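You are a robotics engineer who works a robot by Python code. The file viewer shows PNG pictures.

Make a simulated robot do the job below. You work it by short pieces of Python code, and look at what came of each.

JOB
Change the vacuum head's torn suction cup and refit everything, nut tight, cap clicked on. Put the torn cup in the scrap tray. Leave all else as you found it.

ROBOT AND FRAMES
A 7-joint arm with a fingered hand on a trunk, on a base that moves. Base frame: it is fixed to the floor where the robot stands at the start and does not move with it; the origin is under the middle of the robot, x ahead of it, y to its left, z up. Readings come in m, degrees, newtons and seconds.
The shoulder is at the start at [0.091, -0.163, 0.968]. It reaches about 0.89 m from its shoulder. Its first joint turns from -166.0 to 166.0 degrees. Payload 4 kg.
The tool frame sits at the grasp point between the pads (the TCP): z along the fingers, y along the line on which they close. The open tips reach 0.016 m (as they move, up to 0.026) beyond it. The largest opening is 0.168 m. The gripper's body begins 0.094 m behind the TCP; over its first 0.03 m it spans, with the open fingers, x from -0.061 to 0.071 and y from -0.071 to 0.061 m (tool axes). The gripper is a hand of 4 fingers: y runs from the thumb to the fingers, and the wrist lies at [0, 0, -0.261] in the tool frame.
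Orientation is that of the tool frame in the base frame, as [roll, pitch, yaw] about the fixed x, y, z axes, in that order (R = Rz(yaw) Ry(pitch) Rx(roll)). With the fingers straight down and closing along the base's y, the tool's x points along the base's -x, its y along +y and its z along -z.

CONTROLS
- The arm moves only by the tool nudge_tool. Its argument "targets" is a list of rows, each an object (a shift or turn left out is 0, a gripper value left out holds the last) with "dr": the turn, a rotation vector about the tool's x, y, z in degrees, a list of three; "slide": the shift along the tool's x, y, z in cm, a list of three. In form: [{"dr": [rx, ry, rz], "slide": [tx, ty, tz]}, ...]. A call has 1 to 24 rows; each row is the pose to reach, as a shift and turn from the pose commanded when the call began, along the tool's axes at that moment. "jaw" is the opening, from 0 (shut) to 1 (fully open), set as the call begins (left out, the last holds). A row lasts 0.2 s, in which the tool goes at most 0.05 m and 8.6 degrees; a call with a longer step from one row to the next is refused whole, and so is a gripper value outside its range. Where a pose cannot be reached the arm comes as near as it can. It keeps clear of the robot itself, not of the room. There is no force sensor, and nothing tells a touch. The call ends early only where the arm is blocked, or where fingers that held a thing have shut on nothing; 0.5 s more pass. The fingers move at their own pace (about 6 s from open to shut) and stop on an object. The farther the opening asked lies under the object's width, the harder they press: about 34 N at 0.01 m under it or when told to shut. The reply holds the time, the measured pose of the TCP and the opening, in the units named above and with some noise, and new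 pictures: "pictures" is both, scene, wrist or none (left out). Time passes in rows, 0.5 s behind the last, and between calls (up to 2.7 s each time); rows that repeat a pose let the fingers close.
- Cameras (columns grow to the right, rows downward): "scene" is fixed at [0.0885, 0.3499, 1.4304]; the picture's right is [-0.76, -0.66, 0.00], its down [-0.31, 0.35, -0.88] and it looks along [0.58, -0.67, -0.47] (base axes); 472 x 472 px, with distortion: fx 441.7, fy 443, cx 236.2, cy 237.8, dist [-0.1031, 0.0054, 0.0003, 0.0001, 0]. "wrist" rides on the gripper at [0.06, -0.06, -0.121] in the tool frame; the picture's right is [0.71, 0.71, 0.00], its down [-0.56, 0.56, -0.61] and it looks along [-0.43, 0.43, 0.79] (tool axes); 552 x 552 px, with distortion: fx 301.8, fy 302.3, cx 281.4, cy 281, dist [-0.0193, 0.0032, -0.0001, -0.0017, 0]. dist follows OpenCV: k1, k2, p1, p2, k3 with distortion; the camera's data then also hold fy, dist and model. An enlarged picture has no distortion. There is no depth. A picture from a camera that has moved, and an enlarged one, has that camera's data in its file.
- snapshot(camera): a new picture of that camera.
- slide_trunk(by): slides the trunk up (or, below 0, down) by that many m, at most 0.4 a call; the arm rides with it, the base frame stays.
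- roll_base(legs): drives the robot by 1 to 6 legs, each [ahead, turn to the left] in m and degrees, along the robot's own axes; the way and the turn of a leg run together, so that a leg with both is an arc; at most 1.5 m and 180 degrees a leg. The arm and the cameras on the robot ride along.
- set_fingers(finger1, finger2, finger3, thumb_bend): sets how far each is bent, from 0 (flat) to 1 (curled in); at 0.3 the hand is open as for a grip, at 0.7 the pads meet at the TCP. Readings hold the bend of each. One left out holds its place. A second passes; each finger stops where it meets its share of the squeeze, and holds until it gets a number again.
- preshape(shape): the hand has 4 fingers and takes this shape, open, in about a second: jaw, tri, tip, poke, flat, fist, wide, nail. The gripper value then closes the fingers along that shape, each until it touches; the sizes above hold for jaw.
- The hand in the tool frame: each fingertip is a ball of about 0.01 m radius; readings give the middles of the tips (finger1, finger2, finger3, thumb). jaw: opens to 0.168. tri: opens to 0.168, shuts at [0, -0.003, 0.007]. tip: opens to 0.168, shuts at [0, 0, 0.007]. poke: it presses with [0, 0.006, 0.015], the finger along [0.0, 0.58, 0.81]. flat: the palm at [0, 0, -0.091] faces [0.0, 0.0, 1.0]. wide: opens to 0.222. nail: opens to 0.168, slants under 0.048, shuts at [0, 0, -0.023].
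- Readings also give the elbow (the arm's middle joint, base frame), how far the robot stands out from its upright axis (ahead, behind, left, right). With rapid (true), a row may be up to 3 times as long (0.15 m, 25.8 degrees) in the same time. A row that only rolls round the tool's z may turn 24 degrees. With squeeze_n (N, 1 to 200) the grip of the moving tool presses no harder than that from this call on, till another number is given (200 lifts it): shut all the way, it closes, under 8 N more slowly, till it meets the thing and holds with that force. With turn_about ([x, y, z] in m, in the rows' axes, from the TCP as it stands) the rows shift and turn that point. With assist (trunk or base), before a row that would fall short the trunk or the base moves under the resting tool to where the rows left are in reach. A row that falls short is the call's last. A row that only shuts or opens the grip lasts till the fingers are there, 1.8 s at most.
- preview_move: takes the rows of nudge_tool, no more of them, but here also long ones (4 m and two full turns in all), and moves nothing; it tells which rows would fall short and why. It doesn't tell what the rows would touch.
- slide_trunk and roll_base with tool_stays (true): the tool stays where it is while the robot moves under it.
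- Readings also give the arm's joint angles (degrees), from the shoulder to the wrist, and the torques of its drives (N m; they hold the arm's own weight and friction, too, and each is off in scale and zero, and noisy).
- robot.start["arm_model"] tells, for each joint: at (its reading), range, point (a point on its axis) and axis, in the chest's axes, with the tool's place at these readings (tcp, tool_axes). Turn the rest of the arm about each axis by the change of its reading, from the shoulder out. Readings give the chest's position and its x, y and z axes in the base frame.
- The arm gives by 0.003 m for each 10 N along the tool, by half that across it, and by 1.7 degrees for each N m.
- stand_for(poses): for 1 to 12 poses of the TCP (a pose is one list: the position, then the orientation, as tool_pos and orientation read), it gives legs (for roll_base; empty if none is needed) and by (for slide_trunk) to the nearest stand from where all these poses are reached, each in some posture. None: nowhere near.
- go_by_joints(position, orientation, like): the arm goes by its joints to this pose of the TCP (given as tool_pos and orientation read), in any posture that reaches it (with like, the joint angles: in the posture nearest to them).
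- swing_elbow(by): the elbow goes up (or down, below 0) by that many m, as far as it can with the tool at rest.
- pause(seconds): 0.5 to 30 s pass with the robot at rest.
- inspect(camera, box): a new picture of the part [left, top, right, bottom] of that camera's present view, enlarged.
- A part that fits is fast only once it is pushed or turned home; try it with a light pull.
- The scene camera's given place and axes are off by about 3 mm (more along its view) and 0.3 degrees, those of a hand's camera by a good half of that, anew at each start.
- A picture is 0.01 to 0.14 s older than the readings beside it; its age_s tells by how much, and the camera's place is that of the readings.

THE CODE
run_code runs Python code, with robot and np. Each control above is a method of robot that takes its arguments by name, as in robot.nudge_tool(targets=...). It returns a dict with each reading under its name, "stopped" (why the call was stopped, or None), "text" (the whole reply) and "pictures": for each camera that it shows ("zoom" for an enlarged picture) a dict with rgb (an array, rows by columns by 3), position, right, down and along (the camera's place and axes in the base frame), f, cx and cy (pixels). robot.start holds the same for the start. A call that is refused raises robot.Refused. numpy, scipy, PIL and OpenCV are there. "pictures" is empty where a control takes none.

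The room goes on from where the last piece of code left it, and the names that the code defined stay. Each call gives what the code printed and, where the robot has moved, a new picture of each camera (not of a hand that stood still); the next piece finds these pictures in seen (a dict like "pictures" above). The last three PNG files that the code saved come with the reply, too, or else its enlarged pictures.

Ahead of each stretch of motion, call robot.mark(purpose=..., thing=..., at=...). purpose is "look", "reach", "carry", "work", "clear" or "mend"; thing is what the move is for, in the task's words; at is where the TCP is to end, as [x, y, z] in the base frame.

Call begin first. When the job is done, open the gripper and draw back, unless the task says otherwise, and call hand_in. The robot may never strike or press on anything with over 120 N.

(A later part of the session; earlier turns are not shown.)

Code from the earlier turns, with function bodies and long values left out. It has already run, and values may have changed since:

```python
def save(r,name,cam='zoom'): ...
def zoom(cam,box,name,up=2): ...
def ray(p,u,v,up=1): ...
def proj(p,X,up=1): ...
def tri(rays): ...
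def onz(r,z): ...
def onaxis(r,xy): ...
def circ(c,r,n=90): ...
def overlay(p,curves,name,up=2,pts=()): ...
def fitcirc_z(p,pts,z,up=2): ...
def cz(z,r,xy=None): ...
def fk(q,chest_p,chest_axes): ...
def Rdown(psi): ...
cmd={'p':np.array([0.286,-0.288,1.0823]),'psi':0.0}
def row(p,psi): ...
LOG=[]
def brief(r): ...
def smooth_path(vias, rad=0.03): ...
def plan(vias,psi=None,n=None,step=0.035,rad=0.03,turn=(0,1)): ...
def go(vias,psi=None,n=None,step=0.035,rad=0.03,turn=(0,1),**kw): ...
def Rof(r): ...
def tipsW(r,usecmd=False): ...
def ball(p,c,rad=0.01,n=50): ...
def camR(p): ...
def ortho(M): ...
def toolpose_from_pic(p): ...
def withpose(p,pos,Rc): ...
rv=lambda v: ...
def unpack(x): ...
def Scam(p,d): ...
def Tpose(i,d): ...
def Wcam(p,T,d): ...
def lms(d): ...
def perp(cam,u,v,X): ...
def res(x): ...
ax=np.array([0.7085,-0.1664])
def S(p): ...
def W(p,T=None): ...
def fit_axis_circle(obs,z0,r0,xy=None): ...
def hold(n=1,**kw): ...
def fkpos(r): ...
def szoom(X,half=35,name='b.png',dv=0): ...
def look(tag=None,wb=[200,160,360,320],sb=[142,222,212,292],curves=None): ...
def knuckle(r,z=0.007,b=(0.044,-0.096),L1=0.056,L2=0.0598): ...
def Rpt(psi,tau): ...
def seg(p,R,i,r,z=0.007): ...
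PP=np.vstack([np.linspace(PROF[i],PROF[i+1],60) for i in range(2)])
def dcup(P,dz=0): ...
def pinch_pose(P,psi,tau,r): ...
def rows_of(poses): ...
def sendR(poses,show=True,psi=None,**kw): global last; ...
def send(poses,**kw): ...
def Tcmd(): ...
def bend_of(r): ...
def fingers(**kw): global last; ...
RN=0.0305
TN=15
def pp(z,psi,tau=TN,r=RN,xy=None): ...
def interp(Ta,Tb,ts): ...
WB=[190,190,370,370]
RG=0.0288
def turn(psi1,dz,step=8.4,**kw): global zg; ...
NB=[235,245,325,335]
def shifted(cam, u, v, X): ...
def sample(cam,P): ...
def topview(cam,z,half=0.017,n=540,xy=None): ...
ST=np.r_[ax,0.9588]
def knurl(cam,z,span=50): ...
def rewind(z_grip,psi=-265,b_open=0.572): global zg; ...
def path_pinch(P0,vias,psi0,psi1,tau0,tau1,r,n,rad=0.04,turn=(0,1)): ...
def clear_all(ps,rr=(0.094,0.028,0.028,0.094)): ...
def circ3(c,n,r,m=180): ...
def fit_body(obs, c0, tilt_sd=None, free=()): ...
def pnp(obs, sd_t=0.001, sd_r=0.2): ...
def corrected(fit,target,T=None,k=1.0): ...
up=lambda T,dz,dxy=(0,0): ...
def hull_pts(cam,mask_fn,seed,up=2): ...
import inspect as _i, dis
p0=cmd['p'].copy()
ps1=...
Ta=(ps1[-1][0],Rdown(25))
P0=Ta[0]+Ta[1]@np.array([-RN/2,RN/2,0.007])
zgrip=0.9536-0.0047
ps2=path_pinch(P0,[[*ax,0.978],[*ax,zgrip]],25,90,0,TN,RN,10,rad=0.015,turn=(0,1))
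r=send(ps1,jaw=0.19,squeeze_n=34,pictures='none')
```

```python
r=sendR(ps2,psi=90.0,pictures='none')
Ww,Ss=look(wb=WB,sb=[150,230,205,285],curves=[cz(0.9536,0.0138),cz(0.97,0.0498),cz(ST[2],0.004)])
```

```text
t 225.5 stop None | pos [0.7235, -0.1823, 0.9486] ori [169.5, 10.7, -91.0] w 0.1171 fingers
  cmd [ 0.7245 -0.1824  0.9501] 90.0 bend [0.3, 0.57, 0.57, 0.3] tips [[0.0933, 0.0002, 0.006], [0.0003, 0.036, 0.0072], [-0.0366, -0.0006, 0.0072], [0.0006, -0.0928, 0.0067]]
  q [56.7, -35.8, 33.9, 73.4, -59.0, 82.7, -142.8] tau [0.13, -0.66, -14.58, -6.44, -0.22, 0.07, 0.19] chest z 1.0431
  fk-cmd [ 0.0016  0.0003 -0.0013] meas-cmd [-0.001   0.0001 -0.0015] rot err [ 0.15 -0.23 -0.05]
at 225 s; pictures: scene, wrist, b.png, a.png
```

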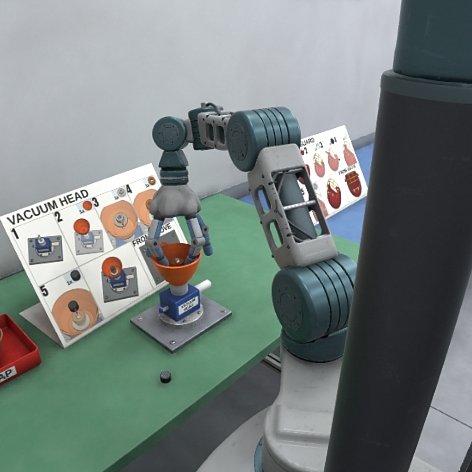

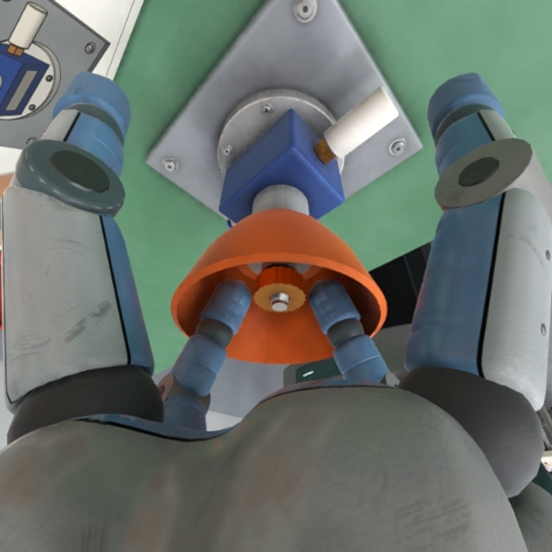

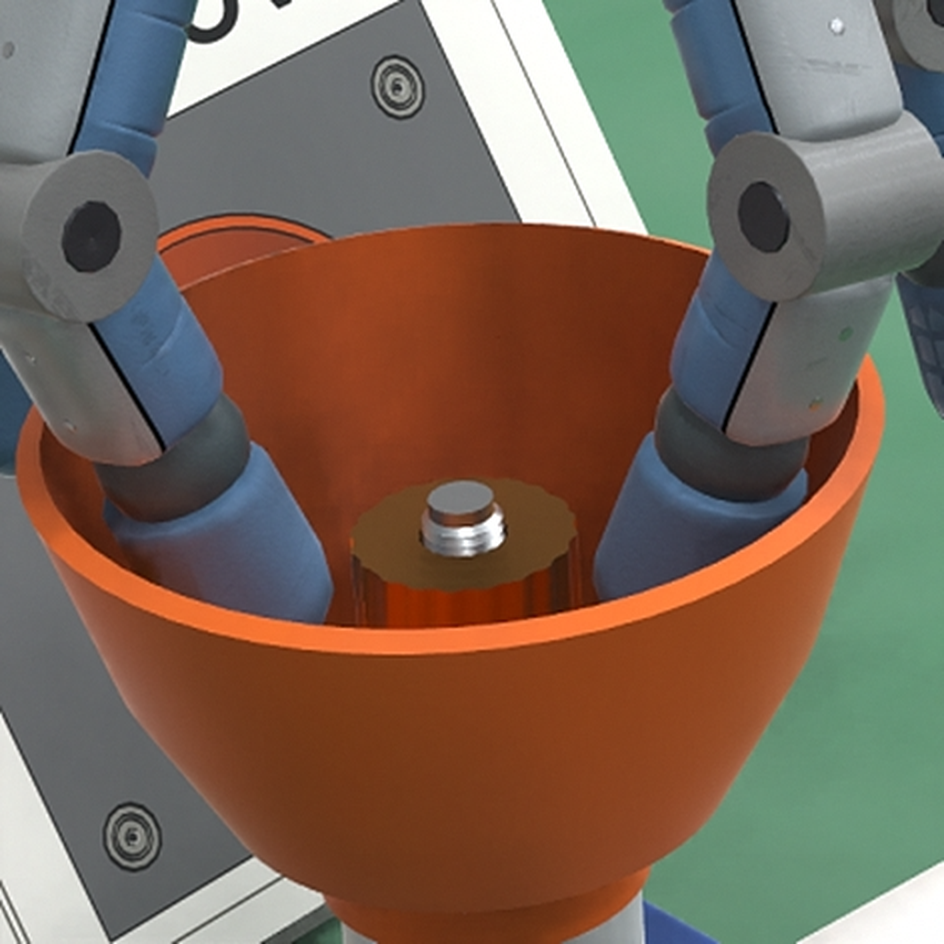

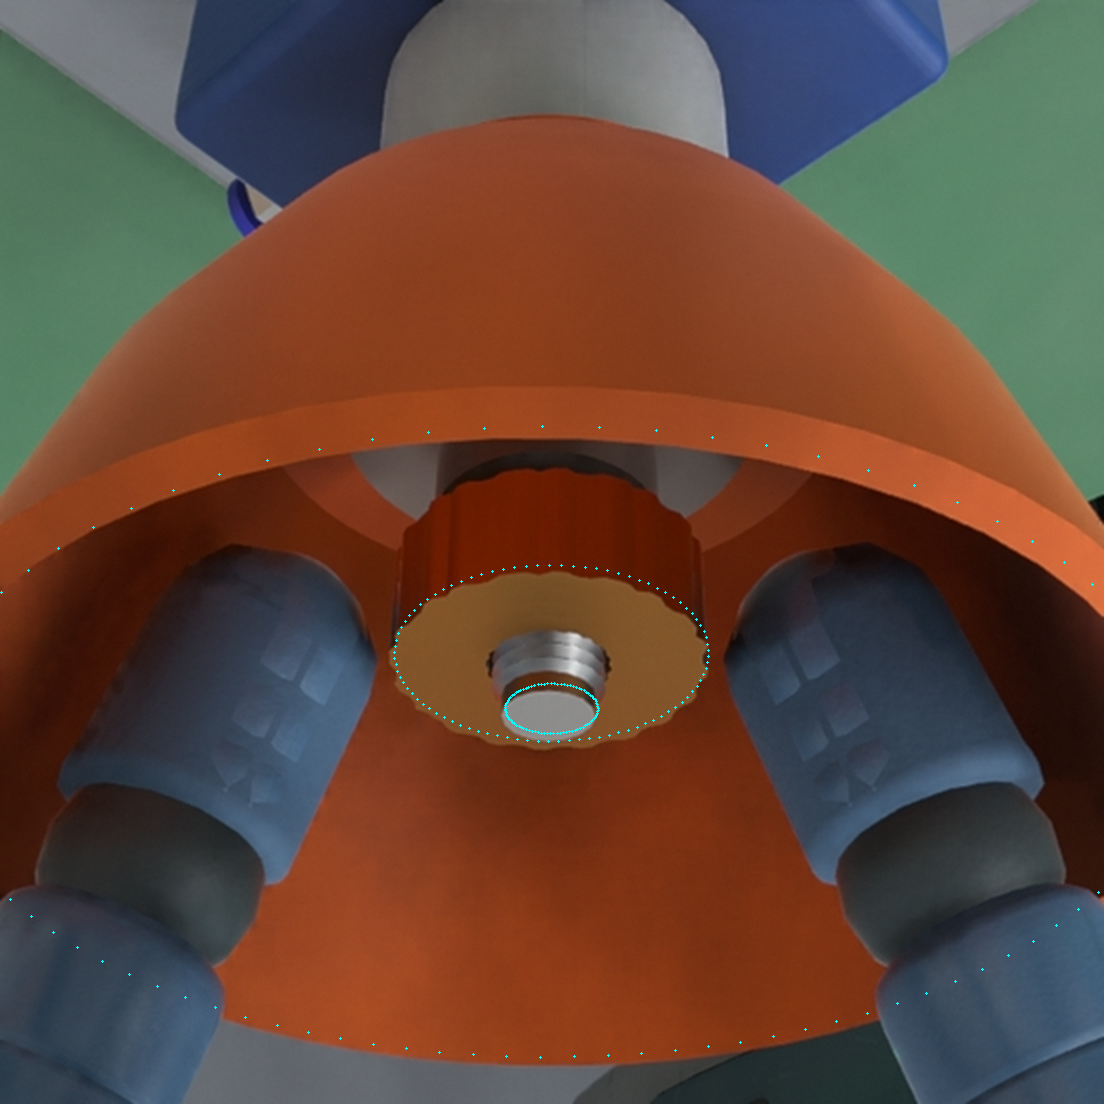

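```python
robot.mark(purpose='work',thing='nut',at=[float(x) for x in pp(zgrip-0.0005,-265,TN,RG)[0]])
fingers(finger2=0.635,finger3=0.635)
zoom('wrist',NB,'c.png')
zg=zgrip+0.001
turn(-265,-0.0015,step=8.5)
zoom('wrist',NB,'a.png'); zoom('scene',[160,245,195,280],'b.png');
```

```text
t 226.4 stop None | pos [0.7244, -0.1827, 0.9506] ori [169.5, 10.7, -91.1] w 0.1171 fingers
  cmd [ 0.7245 -0.1824  0.9501] 90.0 bend [0.3, 0.6, 0.6, 0.3] tips [[0.0933, 0.0002, 0.006], [0.0, 0.0293, 0.0091], [-0.0292, 0.0, 0.0089], [0.0006, -0.0928, 0.0067]]
  q [56.3, -35.2, 33.6, 73.7, -59.3, 82.7, -142.6] tau [0.41, 0.63, -13.34, -6.04, 0.05, -0.05, 0.14] chest z 1.0431
t 231.1 stop None | pos [0.6944, -0.151, 0.9498] ori [169.3, 10.5, 91.3] w 0.1171 fingers
  cmd [ 0.6927 -0.1519  0.9506] -87.5 bend [0.3, 0.61, 0.6, 0.3] tips [[0.0933, 0.0002, 0.006], [-0.0004, 0.0266, 0.0093], [-0.0302, 0.0, 0.0097], [0.0006, -0.0928, 0.0067]]
  q [51.6, -61.4, -4.1, 123.3, 18.6, 50.1, -7.9] tau [1.65, 1.15, -7.34, -5.85, 1.23, 0.19, 0.23] chest z 1.0436
  fk-cmd [ 0.0013  0.0002 -0.0014] meas-cmd [ 0.0017  0.0009 -0.0008] rot err [ 0.04  0.03 -0.21]
t 235.6 stop None | pos [0.7245, -0.1794, 0.9491] ori [169.0, 10.6, -85.8] w 0.1171 fingers
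  cmd [ 0.725  -0.1802  0.9499] -265.0 bend [0.3, 0.62, 0.59, 0.3] tips [[0.0933, 0.0002, 0.006], [0.0003, 0.0262, 0.0089], [-0.0302, 0.0, 0.0097], [0.0006, -0.0928, 0.0067]]
  q [19.4, 9.2, 20.0, 92.9, -19.2, 81.6, 165.0] tau [-1.71, -0.95, -12.18, -7.42, -0.36, -0.37, 0.26] chest z 1.0441
  fk-cmd [-0.0009  0.0003  0.    ] meas-cmd [-0.0005  0.0008 -0.0008] rot err [0.04 0.27 0.24]
at 236 s; pictures: scene, wrist, c.png, a.png, b.png
```

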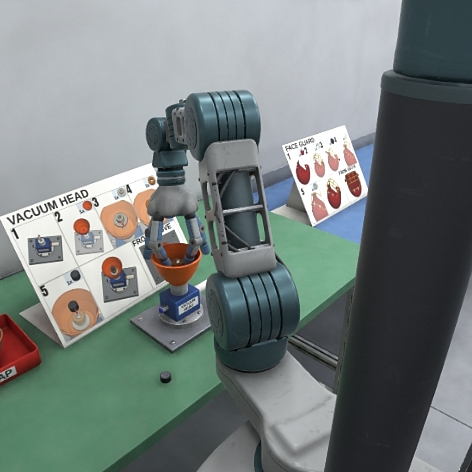

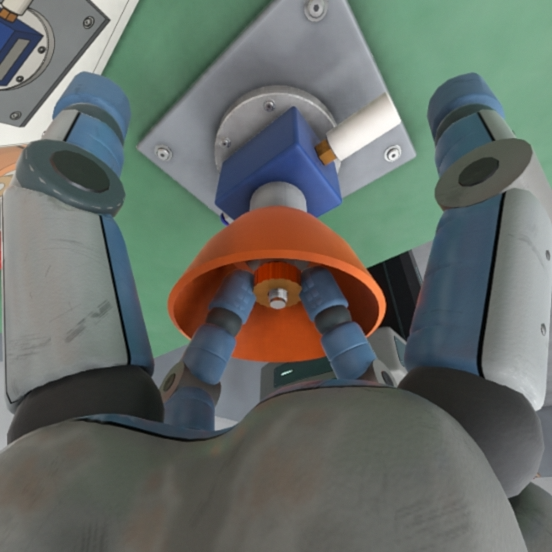

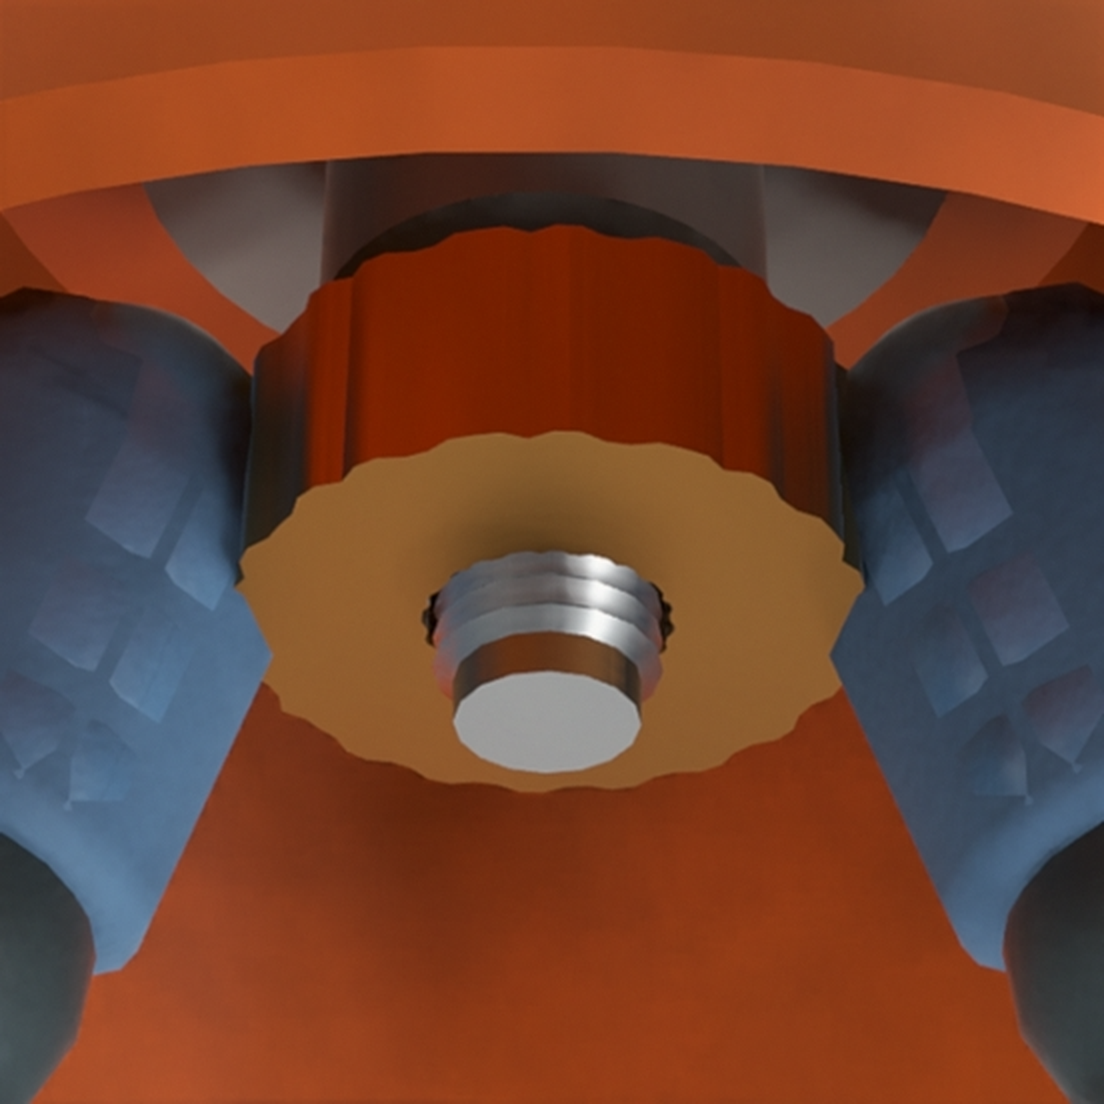

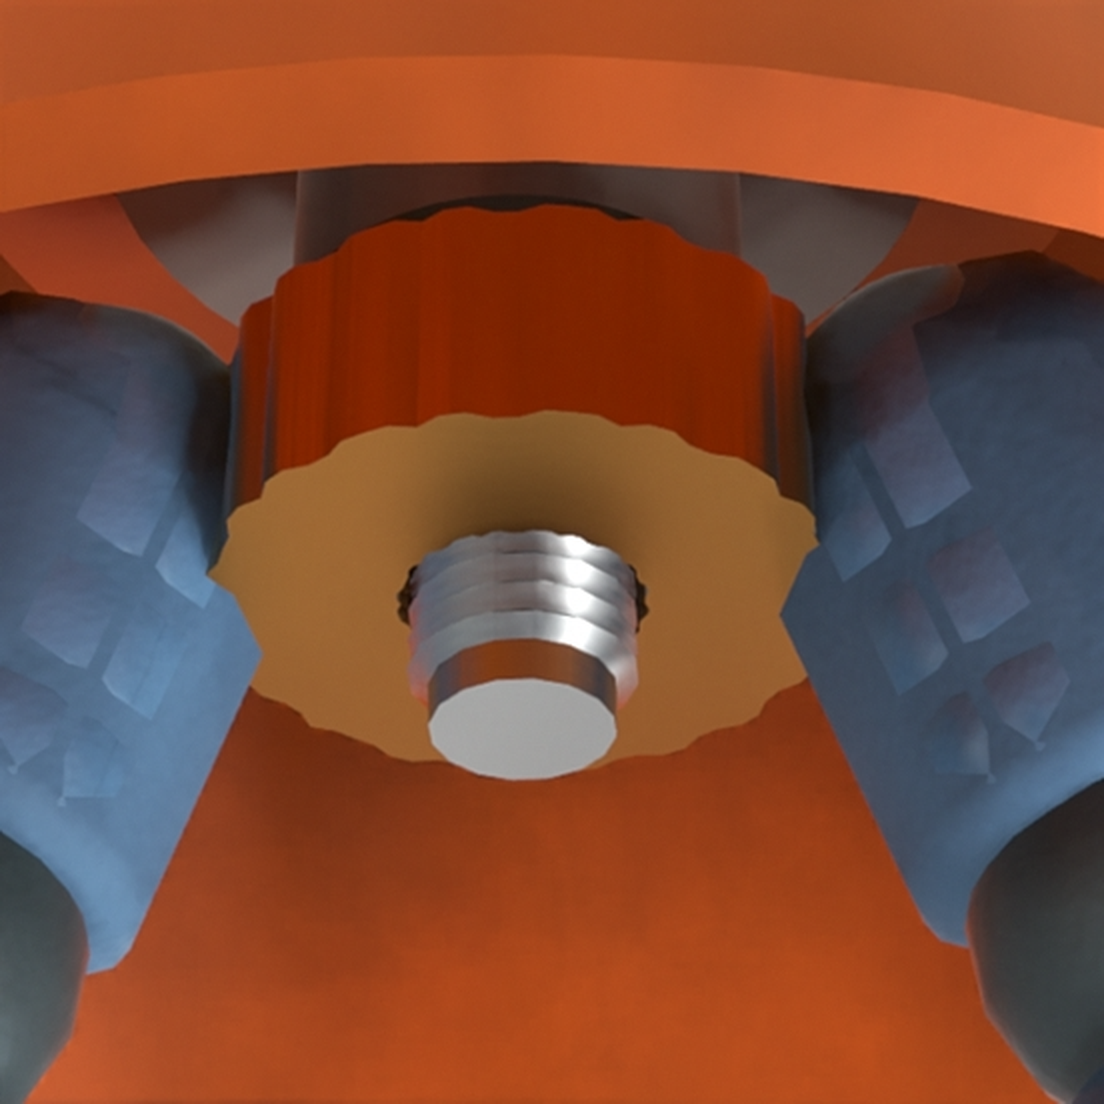

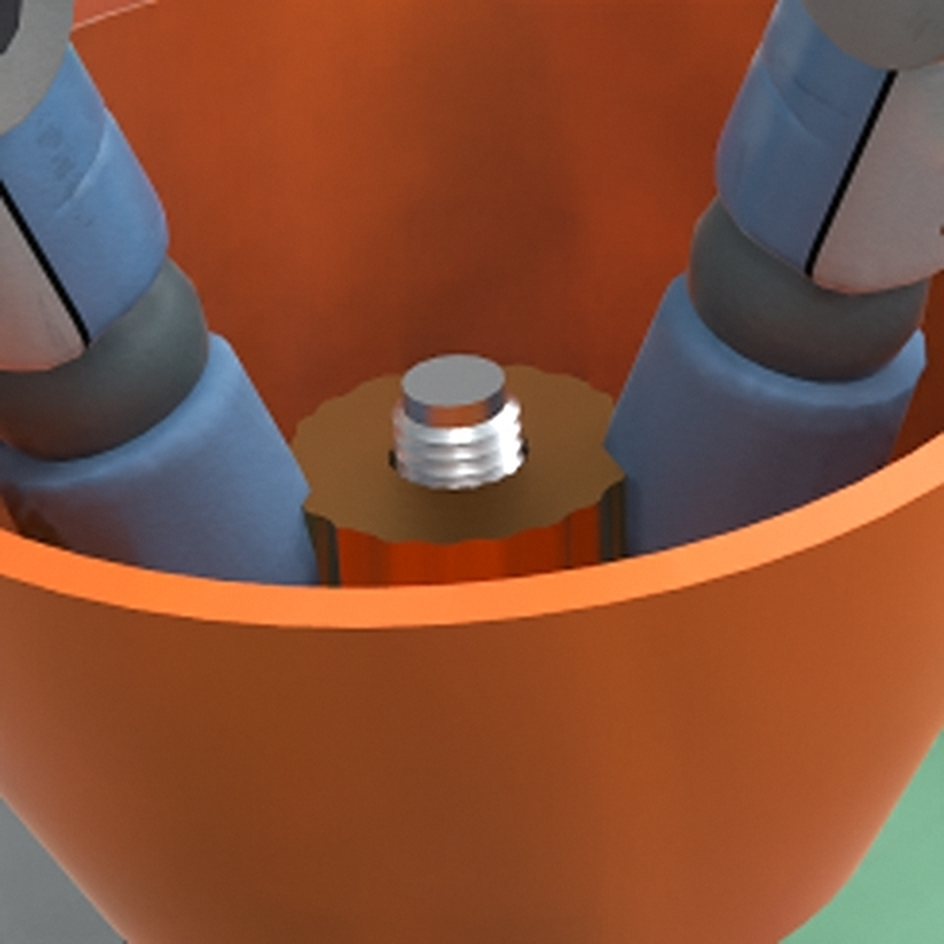

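```python
zgrip=0.9474
print(clear_all([pp(zgrip,0)],(0.094,0.0375,0.0375,0.094)))
robot.mark(purpose='work',thing='nut',at=[float(x) for x in pp(zgrip-0.0005,-265,TN,RG)[0]])
rewind(zgrip,psi=90,b_open=0.568)
fingers(finger2=0.635,finger3=0.635)
zoom('wrist',NB,'c.png')
turn(-265,-0.0015,step=8.5)
zoom('wrist',NB,'a.png'); zoom('scene',[160,245,195,280],'b.png');
```

```text
[np.float64(0.0537), np.float64(0.0134), np.float64(0.0134), np.float64(0.0537)]
t 236.8 stop None | pos [0.7255, -0.1802, 0.9508] ori [169.1, 10.5, -85.7] w 0.1171 fingers
  cmd [ 0.725  -0.1802  0.9499] -265.0 bend [0.3, 0.56, 0.56, 0.3] tips [[0.0933, 0.0002, 0.006], [-0.0002, 0.0393, 0.0066], [-0.0382, 0.0002, 0.0066], [0.0006, -0.0928, 0.0067]]
  q [19.5, 8.9, 20.1, 92.8, -19.0, 81.5, 164.9] tau [0.38, -0.29, -12.09, -6.72, -0.08, 0.33, 0.1] chest z 1.0441
t 241.5 stop None | pos [0.6932, -0.1499, 0.9479] ori [169.2, 10.5, 91.5] w 0.1171 fingers
  cmd [ 0.6918 -0.1511  0.9496] -87.5 bend [0.3, 0.56, 0.56, 0.3] tips [[0.0933, 0.0002, 0.006], [-0.0002, 0.0393, 0.0066], [-0.0382, 0.0002, 0.0066], [0.0006, -0.0928, 0.0067]]
  q [49.7, -58.9, -5.3, 124.9, 18.1, 49.6, -8.2] tau [0.09, 0.39, -7.14, -7.15, 0.32, -0.22, 0.14] chest z 1.0444
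  fk-cmd [ 0.0002  0.0018 -0.0013] meas-cmd [ 0.0014  0.0012 -0.0017] rot err [ 0.05 -0.07  0.01]
t 246.0 stop None | pos [0.7247, -0.1808, 0.9489] ori [169.6, 10.6, -90.8] w 0.1171 fingers
  cmd [ 0.7245 -0.1824  0.9486] 90.0 bend [0.3, 0.56, 0.56, 0.3] tips [[0.0933, 0.0002, 0.006], [-0.0002, 0.0393, 0.0066], [-0.0382, 0.0002, 0.0066], [0.0006, -0.0928, 0.0067]]
  q [57.4, -37.2, 33.2, 74.6, -55.3, 82.3, -146.0] tau [-0.21, 0.37, -14.1, -6.2, -0.35, 0.15, 0.19] chest z 1.0444
  fk-cmd [-0.0001  0.0021 -0.0001] meas-cmd [0.0002 0.0016 0.0003] rot err [ 0.05 -0.32  0.13]
t 247.1 stop None | pos [0.7246, -0.1805, 0.9486] ori [169.5, 10.6, -91.2] w 0.1171 fingers
  cmd [ 0.7245 -0.1824  0.9486] 90.0 bend [0.3, 0.61, 0.61, 0.3] tips [[0.0933, 0.0002, 0.006], [-0.0006, 0.0285, 0.0087], [-0.0275, -0.0003, 0.0093], [0.0006, -0.0928, 0.0067]]
  q [57.2, -36.9, 33.0, 74.9, -55.4, 82.2, -145.7] tau [0.44, 1.03, -14.17, -6.65, -0.02, -0.03, 0.12] chest z 1.0445
t 251.7 stop None | pos [0.6941, -0.1509, 0.949] ori [169.4, 10.5, 91.5] w 0.1171 fingers
  cmd [ 0.6927 -0.1519  0.9491] -87.5 bend [0.3, 0.61, 0.61, 0.3] tips [[0.0933, 0.0002, 0.006], [-0.0002, 0.0268, 0.008], [-0.0275, -0.0003, 0.0093], [0.0006, -0.0928, 0.0067]]
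  q [49.7, -58.9, -5.1, 124.7, 18.4, 49.6, -8.4] tau [0.23, 0.16, -6.81, -6.46, 0.42, 0.3, 0.21] chest z 1.0446
  fk-cmd [ 0.0001  0.0014 -0.0006] meas-cmd [ 0.0014  0.001  -0.0001] rot err [ 0.04  0.13 -0.03]
t 256.2 stop None | pos [0.7249, -0.1789, 0.9483] ori [169.2, 10.5, -86.0] w 0.1171 fingers
  cmd [ 0.725  -0.1802  0.9484] -265.0 bend [0.3, 0.61, 0.6, 0.3] tips [[0.0933, 0.0002, 0.006], [-0.0002, 0.0268, 0.008], [-0.0275, -0.0003, 0.0093], [0.0006, -0.0928, 0.0067]]
  q [15.7, 14.1, 20.1, 93.1, -17.3, 81.2, 162.0] tau [-1.21, -0.52, -13.28, -7.43, -0.29, -0.24, 0.17] chest z 1.0447
  fk-cmd [-0.0009  0.0012 -0.0001] meas-cmd [-0.0001  0.0013 -0.0001] rot err [-0.05  0.07  0.01]
at 256 s; pictures: scene, wrist, c.png, a.png, b.png
```

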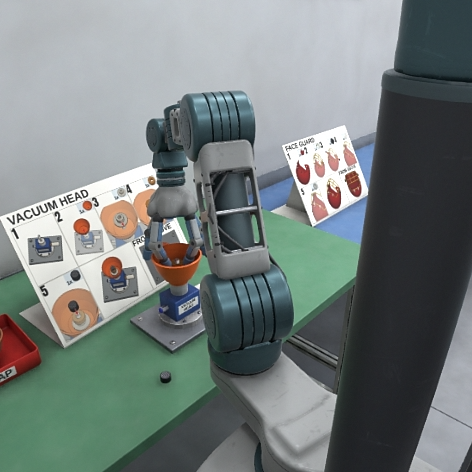

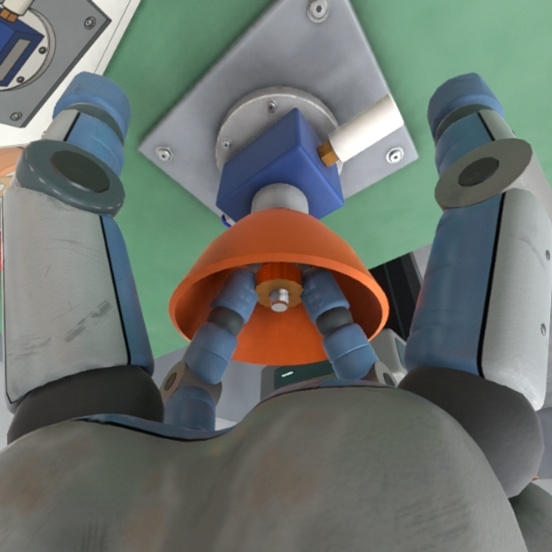

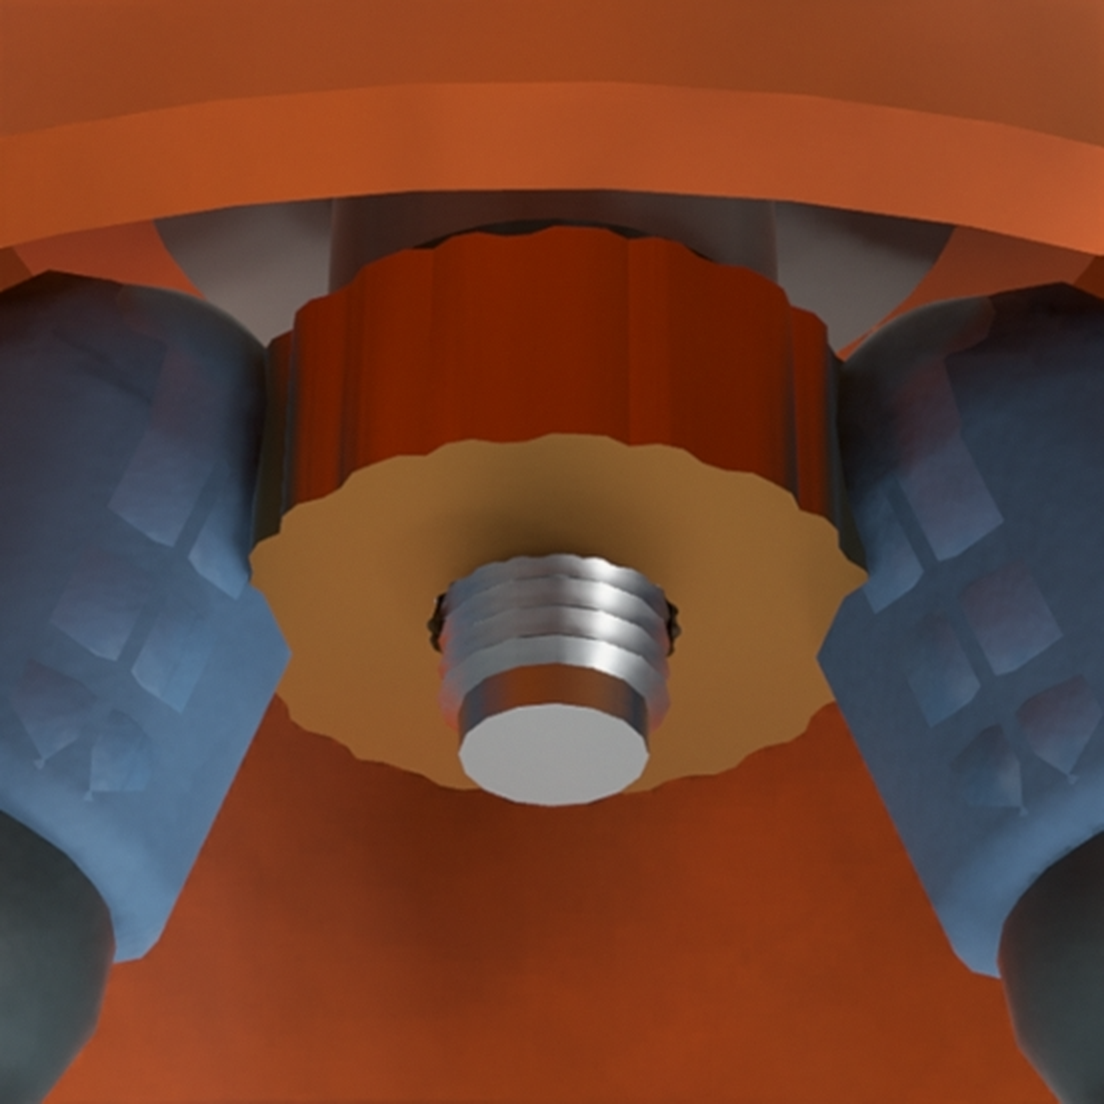

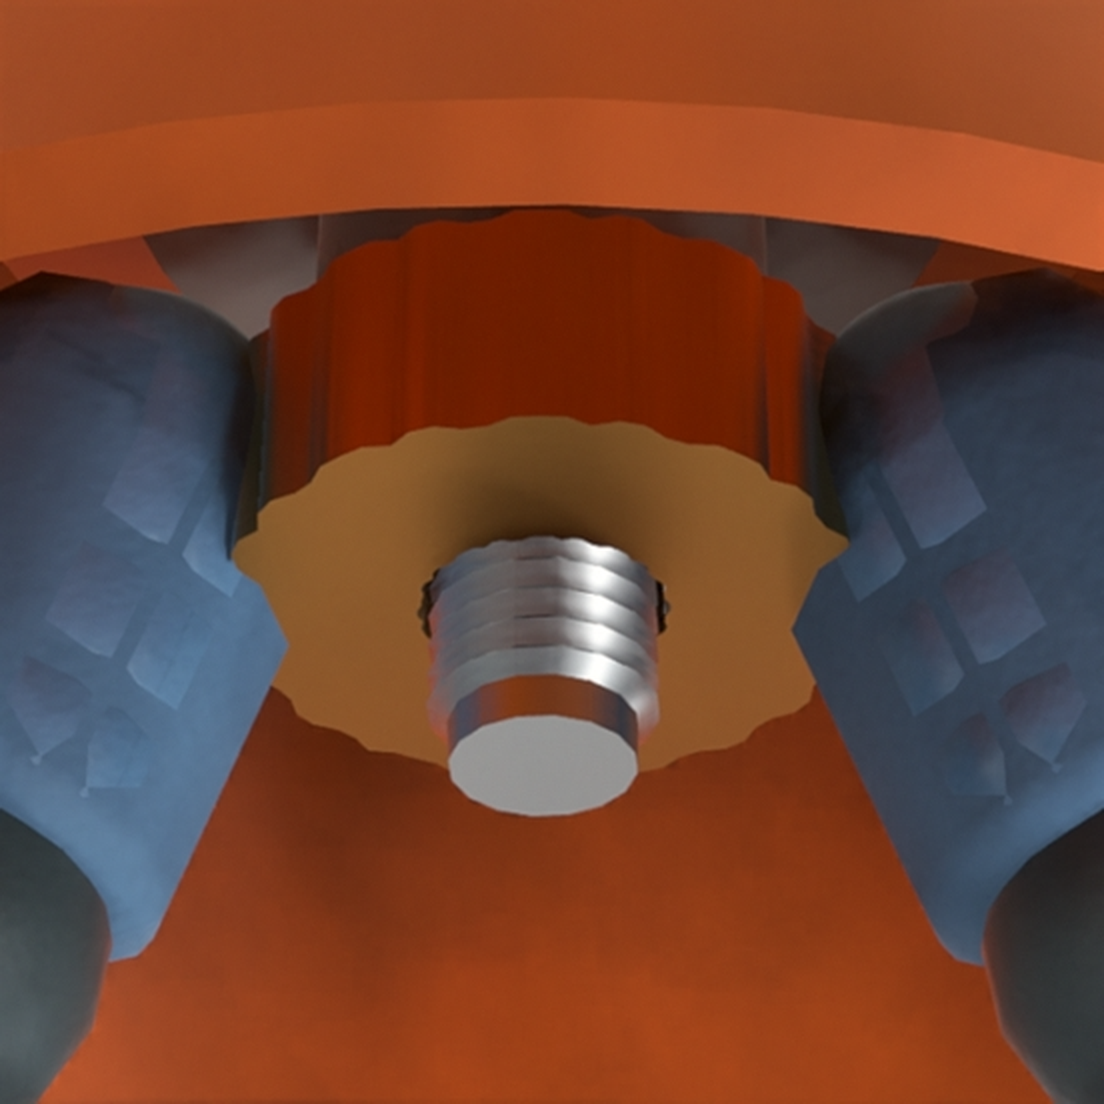

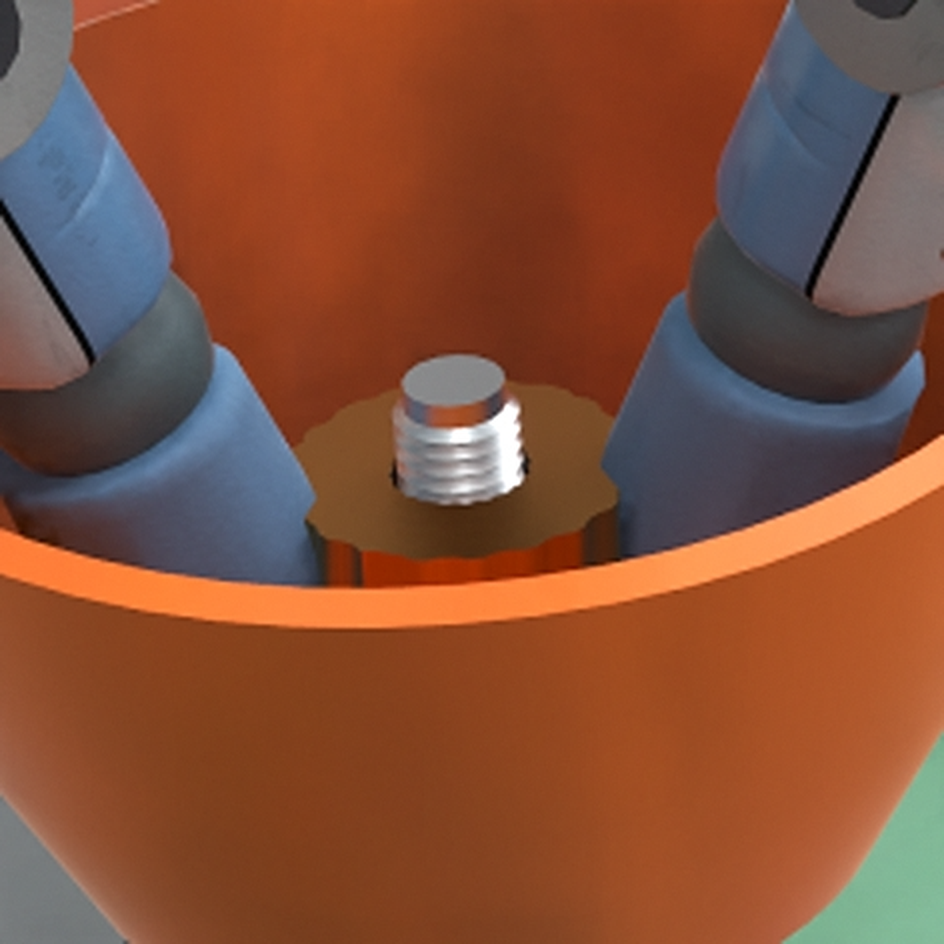

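```python
zgrip=0.9459
print(clear_all([pp(zgrip,0)],(0.094,0.037,0.037,0.094)))
robot.mark(purpose='work',thing='nut',at=[float(x) for x in pp(zgrip-0.0005,-265,TN,RG)[0]])
rewind(zgrip,psi=90,b_open=0.576)
fingers(finger2=0.635,finger3=0.635)
zoom('wrist',NB,'c.png')
turn(-265,-0.0015,step=8.5)
zoom('wrist',NB,'a.png'); zoom('scene',[160,245,195,280],'b.png');
```

```text
[np.float64(0.0536), np.float64(0.0131), np.float64(0.0131), np.float64(0.0536)]
t 257.2 stop None | pos [0.7264, -0.1796, 0.9477] ori [169.2, 10.5, -85.9] w 0.1171 fingers
  cmd [ 0.725  -0.1802  0.9484] -265.0 bend [0.3, 0.57, 0.57, 0.3] tips [[0.0933, 0.0002, 0.006], [0.0005, 0.0377, 0.007], [-0.0373, -0.0004, 0.0074], [0.0006, -0.0928, 0.0067]]
  q [15.7, 14.0, 20.3, 92.8, -17.4, 81.4, 162.1] tau [0.34, -0.1, -12.12, -6.74, -0.08, 0.3, 0.1] chest z 1.0448
t 261.9 stop None | pos [0.6937, -0.1503, 0.9481] ori [169.3, 10.6, 91.7] w 0.1171 fingers
  cmd [ 0.6918 -0.1511  0.9481] -87.5 bend [0.3, 0.57, 0.57, 0.3] tips [[0.0933, 0.0002, 0.006], [0.0005, 0.0377, 0.007], [-0.0371, 0.0, 0.0065], [0.0006, -0.0928, 0.0067]]
  q [48.1, -56.7, -6.1, 126.1, 17.7, 49.0, -8.6] tau [0.54, 0.13, -6.99, -6.69, 0.28, -0.36, 0.16] chest z 1.0443
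  fk-cmd [ 0.0002  0.0007 -0.0015] meas-cmd [0.0019 0.0008 0.    ] rot err [-0.06  0.03  0.19]
t 266.6 stop None | pos [0.7248, -0.1803, 0.945] ori [169.1, 10.4, -91.0] w 0.1171 fingers
  cmd [ 0.7245 -0.1824  0.9471] 90.0 bend [0.3, 0.57, 0.57, 0.3] tips [[0.0933, 0.0002, 0.006], [0.0005, 0.0377, 0.007], [-0.0371, 0.0, 0.0065], [0.0006, -0.0928, 0.0067]]
  q [57.2, -37.0, 33.8, 74.2, -55.4, 82.7, -145.8] tau [0.14, 0.01, -14.89, -6.24, -0.21, 0.11, 0.16] chest z 1.044
  fk-cmd [ 0.0003  0.     -0.0015] meas-cmd [ 0.0003  0.0021 -0.0021] rot err [-0.14  0.17  0.02]
t 267.8 stop None | pos [0.7242, -0.1807, 0.9479] ori [169.0, 10.5, -91.1] w 0.1171 fingers
  cmd [ 0.7245 -0.1824  0.9471] 90.0 bend [0.3, 0.61, 0.61, 0.3] tips [[0.0933, 0.0002, 0.006], [-0.0001, 0.0269, 0.0085], [-0.028, -0.0004, 0.0091], [0.0006, -0.0928, 0.0067]]
  q [56.7, -36.3, 33.5, 74.6, -55.7, 82.7, -145.6] tau [0.23, 0.96, -13.37, -6.05, -0.05, -0.04, 0.12] chest z 1.044
t 272.4 stop None | pos [0.6916, -0.1507, 0.9476] ori [169.4, 10.4, 91.5] w 0.1171 fingers
  cmd [ 0.6927 -0.1519  0.9476] -87.5 bend [0.3, 0.61, 0.61, 0.3] tips [[0.0933, 0.0002, 0.006], [-0.0001, 0.0269, 0.0085], [-0.028, -0.0004, 0.0091], [0.0006, -0.0928, 0.0067]]
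  q [48.2, -56.8, -5.8, 125.7, 17.8, 49.2, -8.6] tau [0.17, -0.25, -7.05, -5.92, 0.42, 0.3, 0.19] chest z 1.0441
  fk-cmd [ 0.0005  0.0011 -0.001 ] meas-cmd [-0.0011  0.0012 -0.    ] rot err [ 0.14  0.13 -0.03]
t 276.9 stop None | pos [0.7255, -0.1812, 0.9466] ori [169.3, 10.5, -86.2] w 0.1171 fingers
  cmd [ 0.725  -0.1802  0.9469] -265.0 bend [0.3, 0.61, 0.61, 0.3] tips [[0.0933, 0.0002, 0.006], [-0.0001, 0.0269, 0.0085], [-0.028, -0.0004, 0.0091], [0.0006, -0.0928, 0.0067]]
  q [16.7, 12.6, 20.1, 93.5, -17.1, 80.6, 162.4] tau [-1.03, -0.09, -12.17, -7.54, -0.22, -0.3, 0.18] chest z 1.0444
  fk-cmd [ 0.0003  0.0001 -0.001 ] meas-cmd [ 0.0005 -0.001  -0.0003] rot err [-0.04 -0.03 -0.21]
at 277 s; pictures: scene, wrist, c.png, a.png, b.png
```

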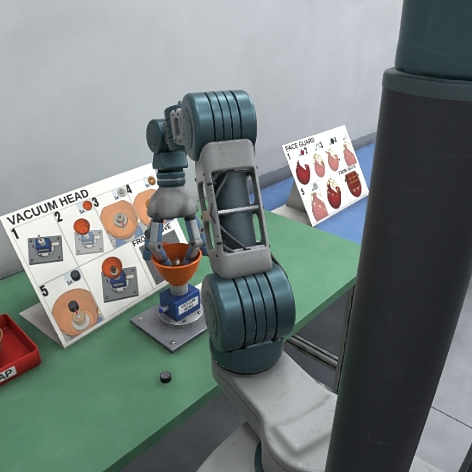

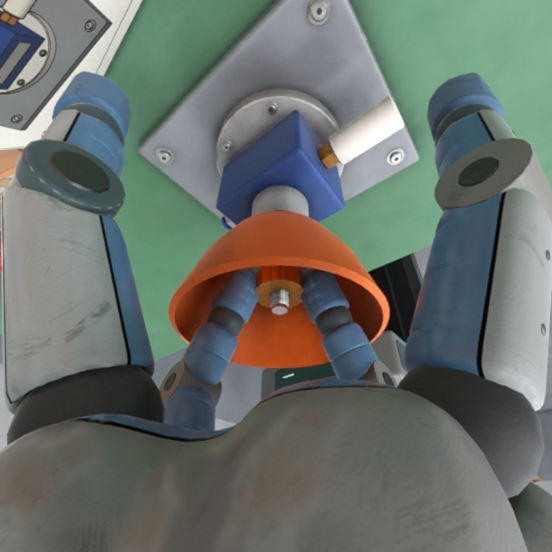

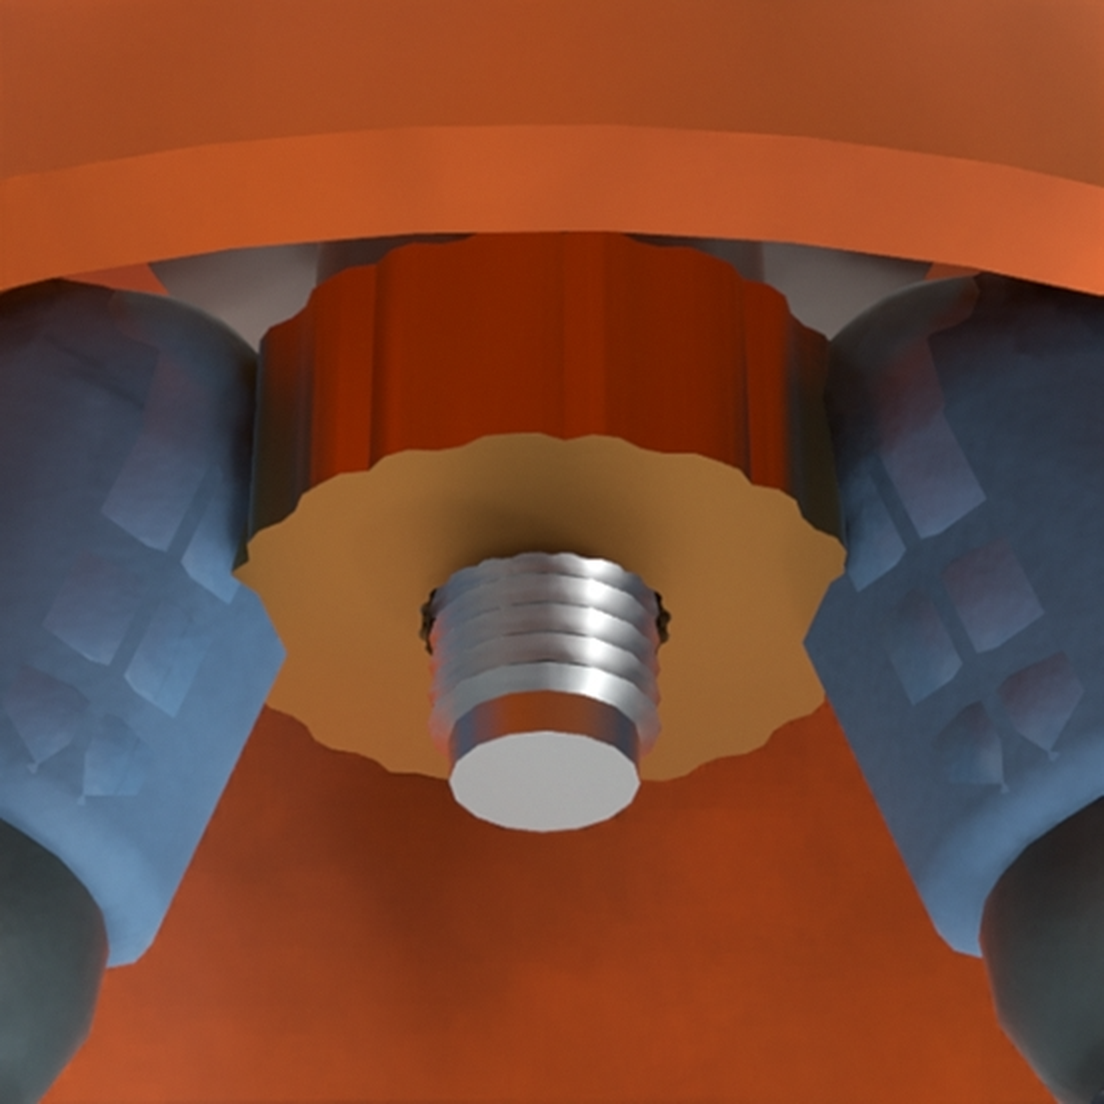

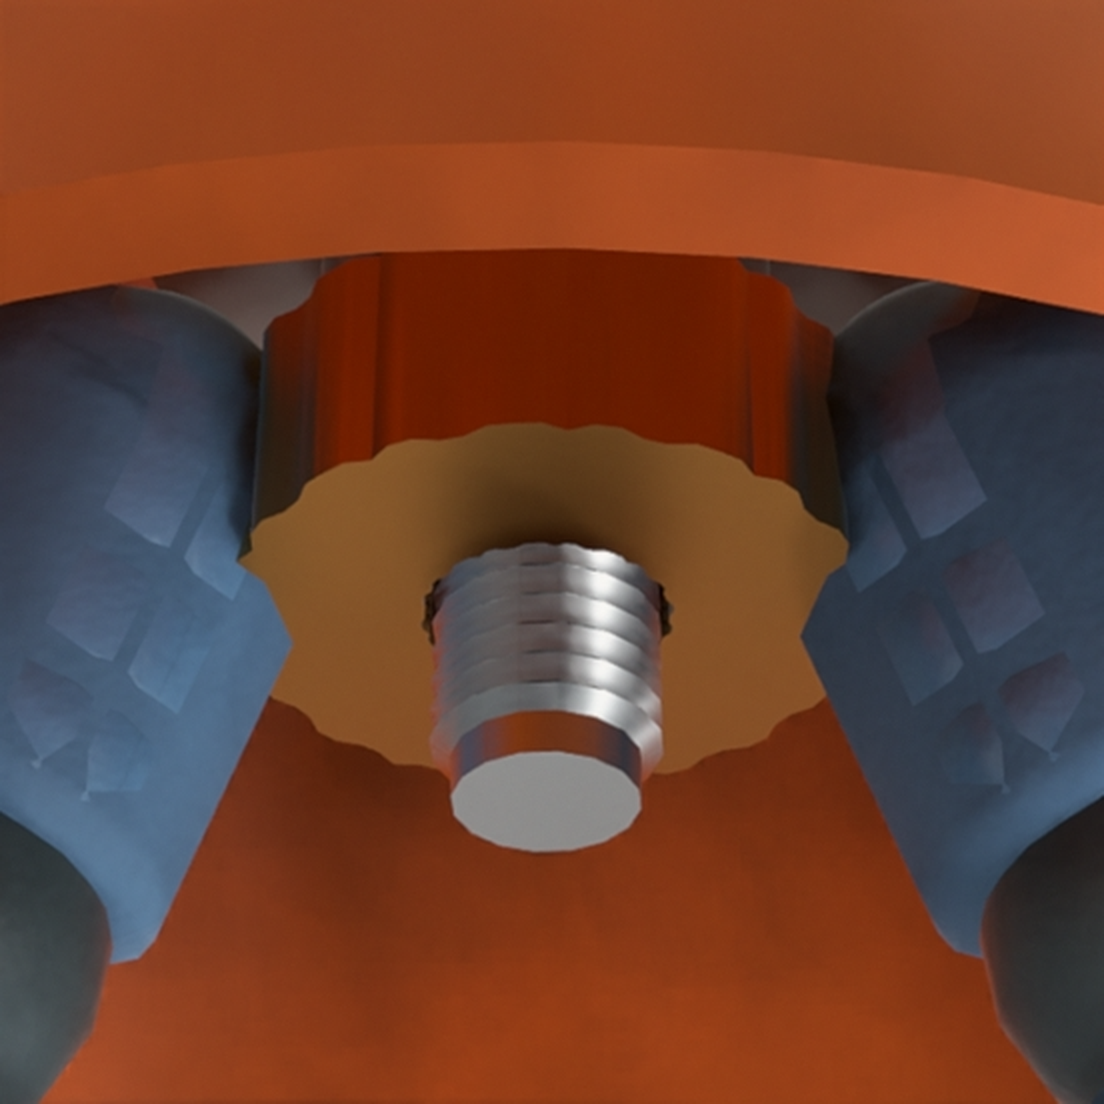

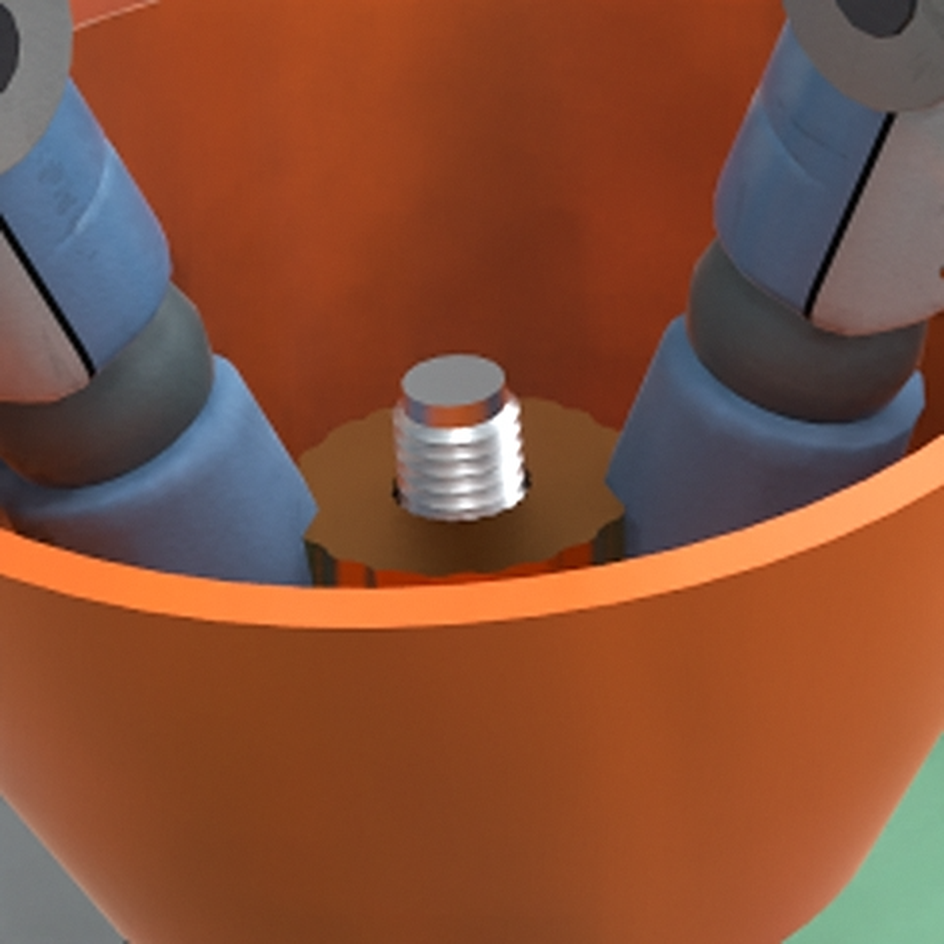

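```python
zgrip=0.9444
print(clear_all([pp(zgrip,0)],(0.094,0.036,0.036,0.094)))
robot.mark(purpose='work',thing='nut',at=[float(x) for x in pp(zgrip,-200,TN,RG)[0]])
rewind(zgrip,psi=-61.5,b_open=0.579)
fingers(finger2=0.648,finger3=0.648)
zoom('wrist',NB,'c.png')
turn(-165,-0.0004,step=8.0)
zoom('wrist',NB,'a.png'); zoom('scene',[160,245,195,280],'b.png');
```

```text
[np.float64(0.0535), np.float64(0.0131), np.float64(0.0131), np.float64(0.0535)]
t 277.9 stop None | pos [0.7248, -0.179, 0.9475] ori [169.4, 10.5, -85.9] w 0.1171 fingers
  cmd [ 0.725  -0.1802  0.9469] -265.0 bend [0.3, 0.57, 0.57, 0.3] tips [[0.0933, 0.0002, 0.006], [-0.0001, 0.0377, 0.0069], [-0.0364, 0.0, 0.0073], [0.0006, -0.0928, 0.0067]]
  q [16.7, 12.6, 20.1, 93.4, -17.2, 80.8, 162.4] tau [0.15, -0.23, -12.06, -6.93, -0.11, 0.29, 0.09] chest z 1.0444
t 283.1 stop None | pos [0.6873, -0.1598, 0.9444] ori [169.4, 10.6, 117.7] w 0.1171 fingers
  cmd [ 0.6868 -0.16    0.9456] -61.5 bend [0.3, 0.57, 0.57, 0.3] tips [[0.0933, 0.0002, 0.006], [-0.0001, 0.0377, 0.0069], [-0.0368, 0.0004, 0.0071], [0.0006, -0.0928, 0.0067]]
  q [55.1, -56.3, -7.4, 127.4, 6.8, 45.6, -32.9] tau [0.38, 0.4, -6.36, -7.11, 0.02, -0.43, 0.08] chest z 1.0435
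  fk-cmd [-0.001   0.0012 -0.0012] meas-cmd [ 0.0005  0.0002 -0.0012] rot err [-0.11  0.09  0.17]
t 283.9 stop None | pos [0.688, -0.161, 0.9467] ori [169.2, 10.9, 117.2] w 0.1171 fingers
  cmd [ 0.6868 -0.16    0.9456] -61.5 bend [0.3, 0.59, 0.6, 0.3] tips [[0.0933, 0.0002, 0.006], [0.0, 0.0302, 0.01], [-0.029, 0.0006, 0.01], [0.0006, -0.0928, 0.0067]]
  q [55.1, -56.3, -7.6, 127.3, 6.9, 45.7, -32.6] tau [-0.1, -0.9, -5.09, -4.62, -0.14, 0.35, 0.12] chest z 1.0436
t 286.9 stop None | pos [0.7209, -0.1472, 0.9486] ori [169.0, 10.6, 13.8] w 0.1171 fingers
  cmd [ 0.7192 -0.1478  0.9465] -165.0 bend [0.3, 0.61, 0.59, 0.3] tips [[0.0933, 0.0002, 0.006], [0.0001, 0.0272, 0.0103], [-0.0307, 0.0003, 0.011], [0.0006, -0.0928, 0.0067]]
  q [32.7, -39.9, 12.7, 104.6, 34.9, 68.4, 50.5] tau [-0.34, 0.27, -9.19, -5.95, 0.37, 0.32, 0.14] chest z 1.0435
  fk-cmd [0.     0.0011 0.0001] meas-cmd [0.0017 0.0006 0.0021] rot err [-0.27 -0.01 -0.16]
at 287 s; pictures: scene, wrist, c.png, a.png, b.png
```

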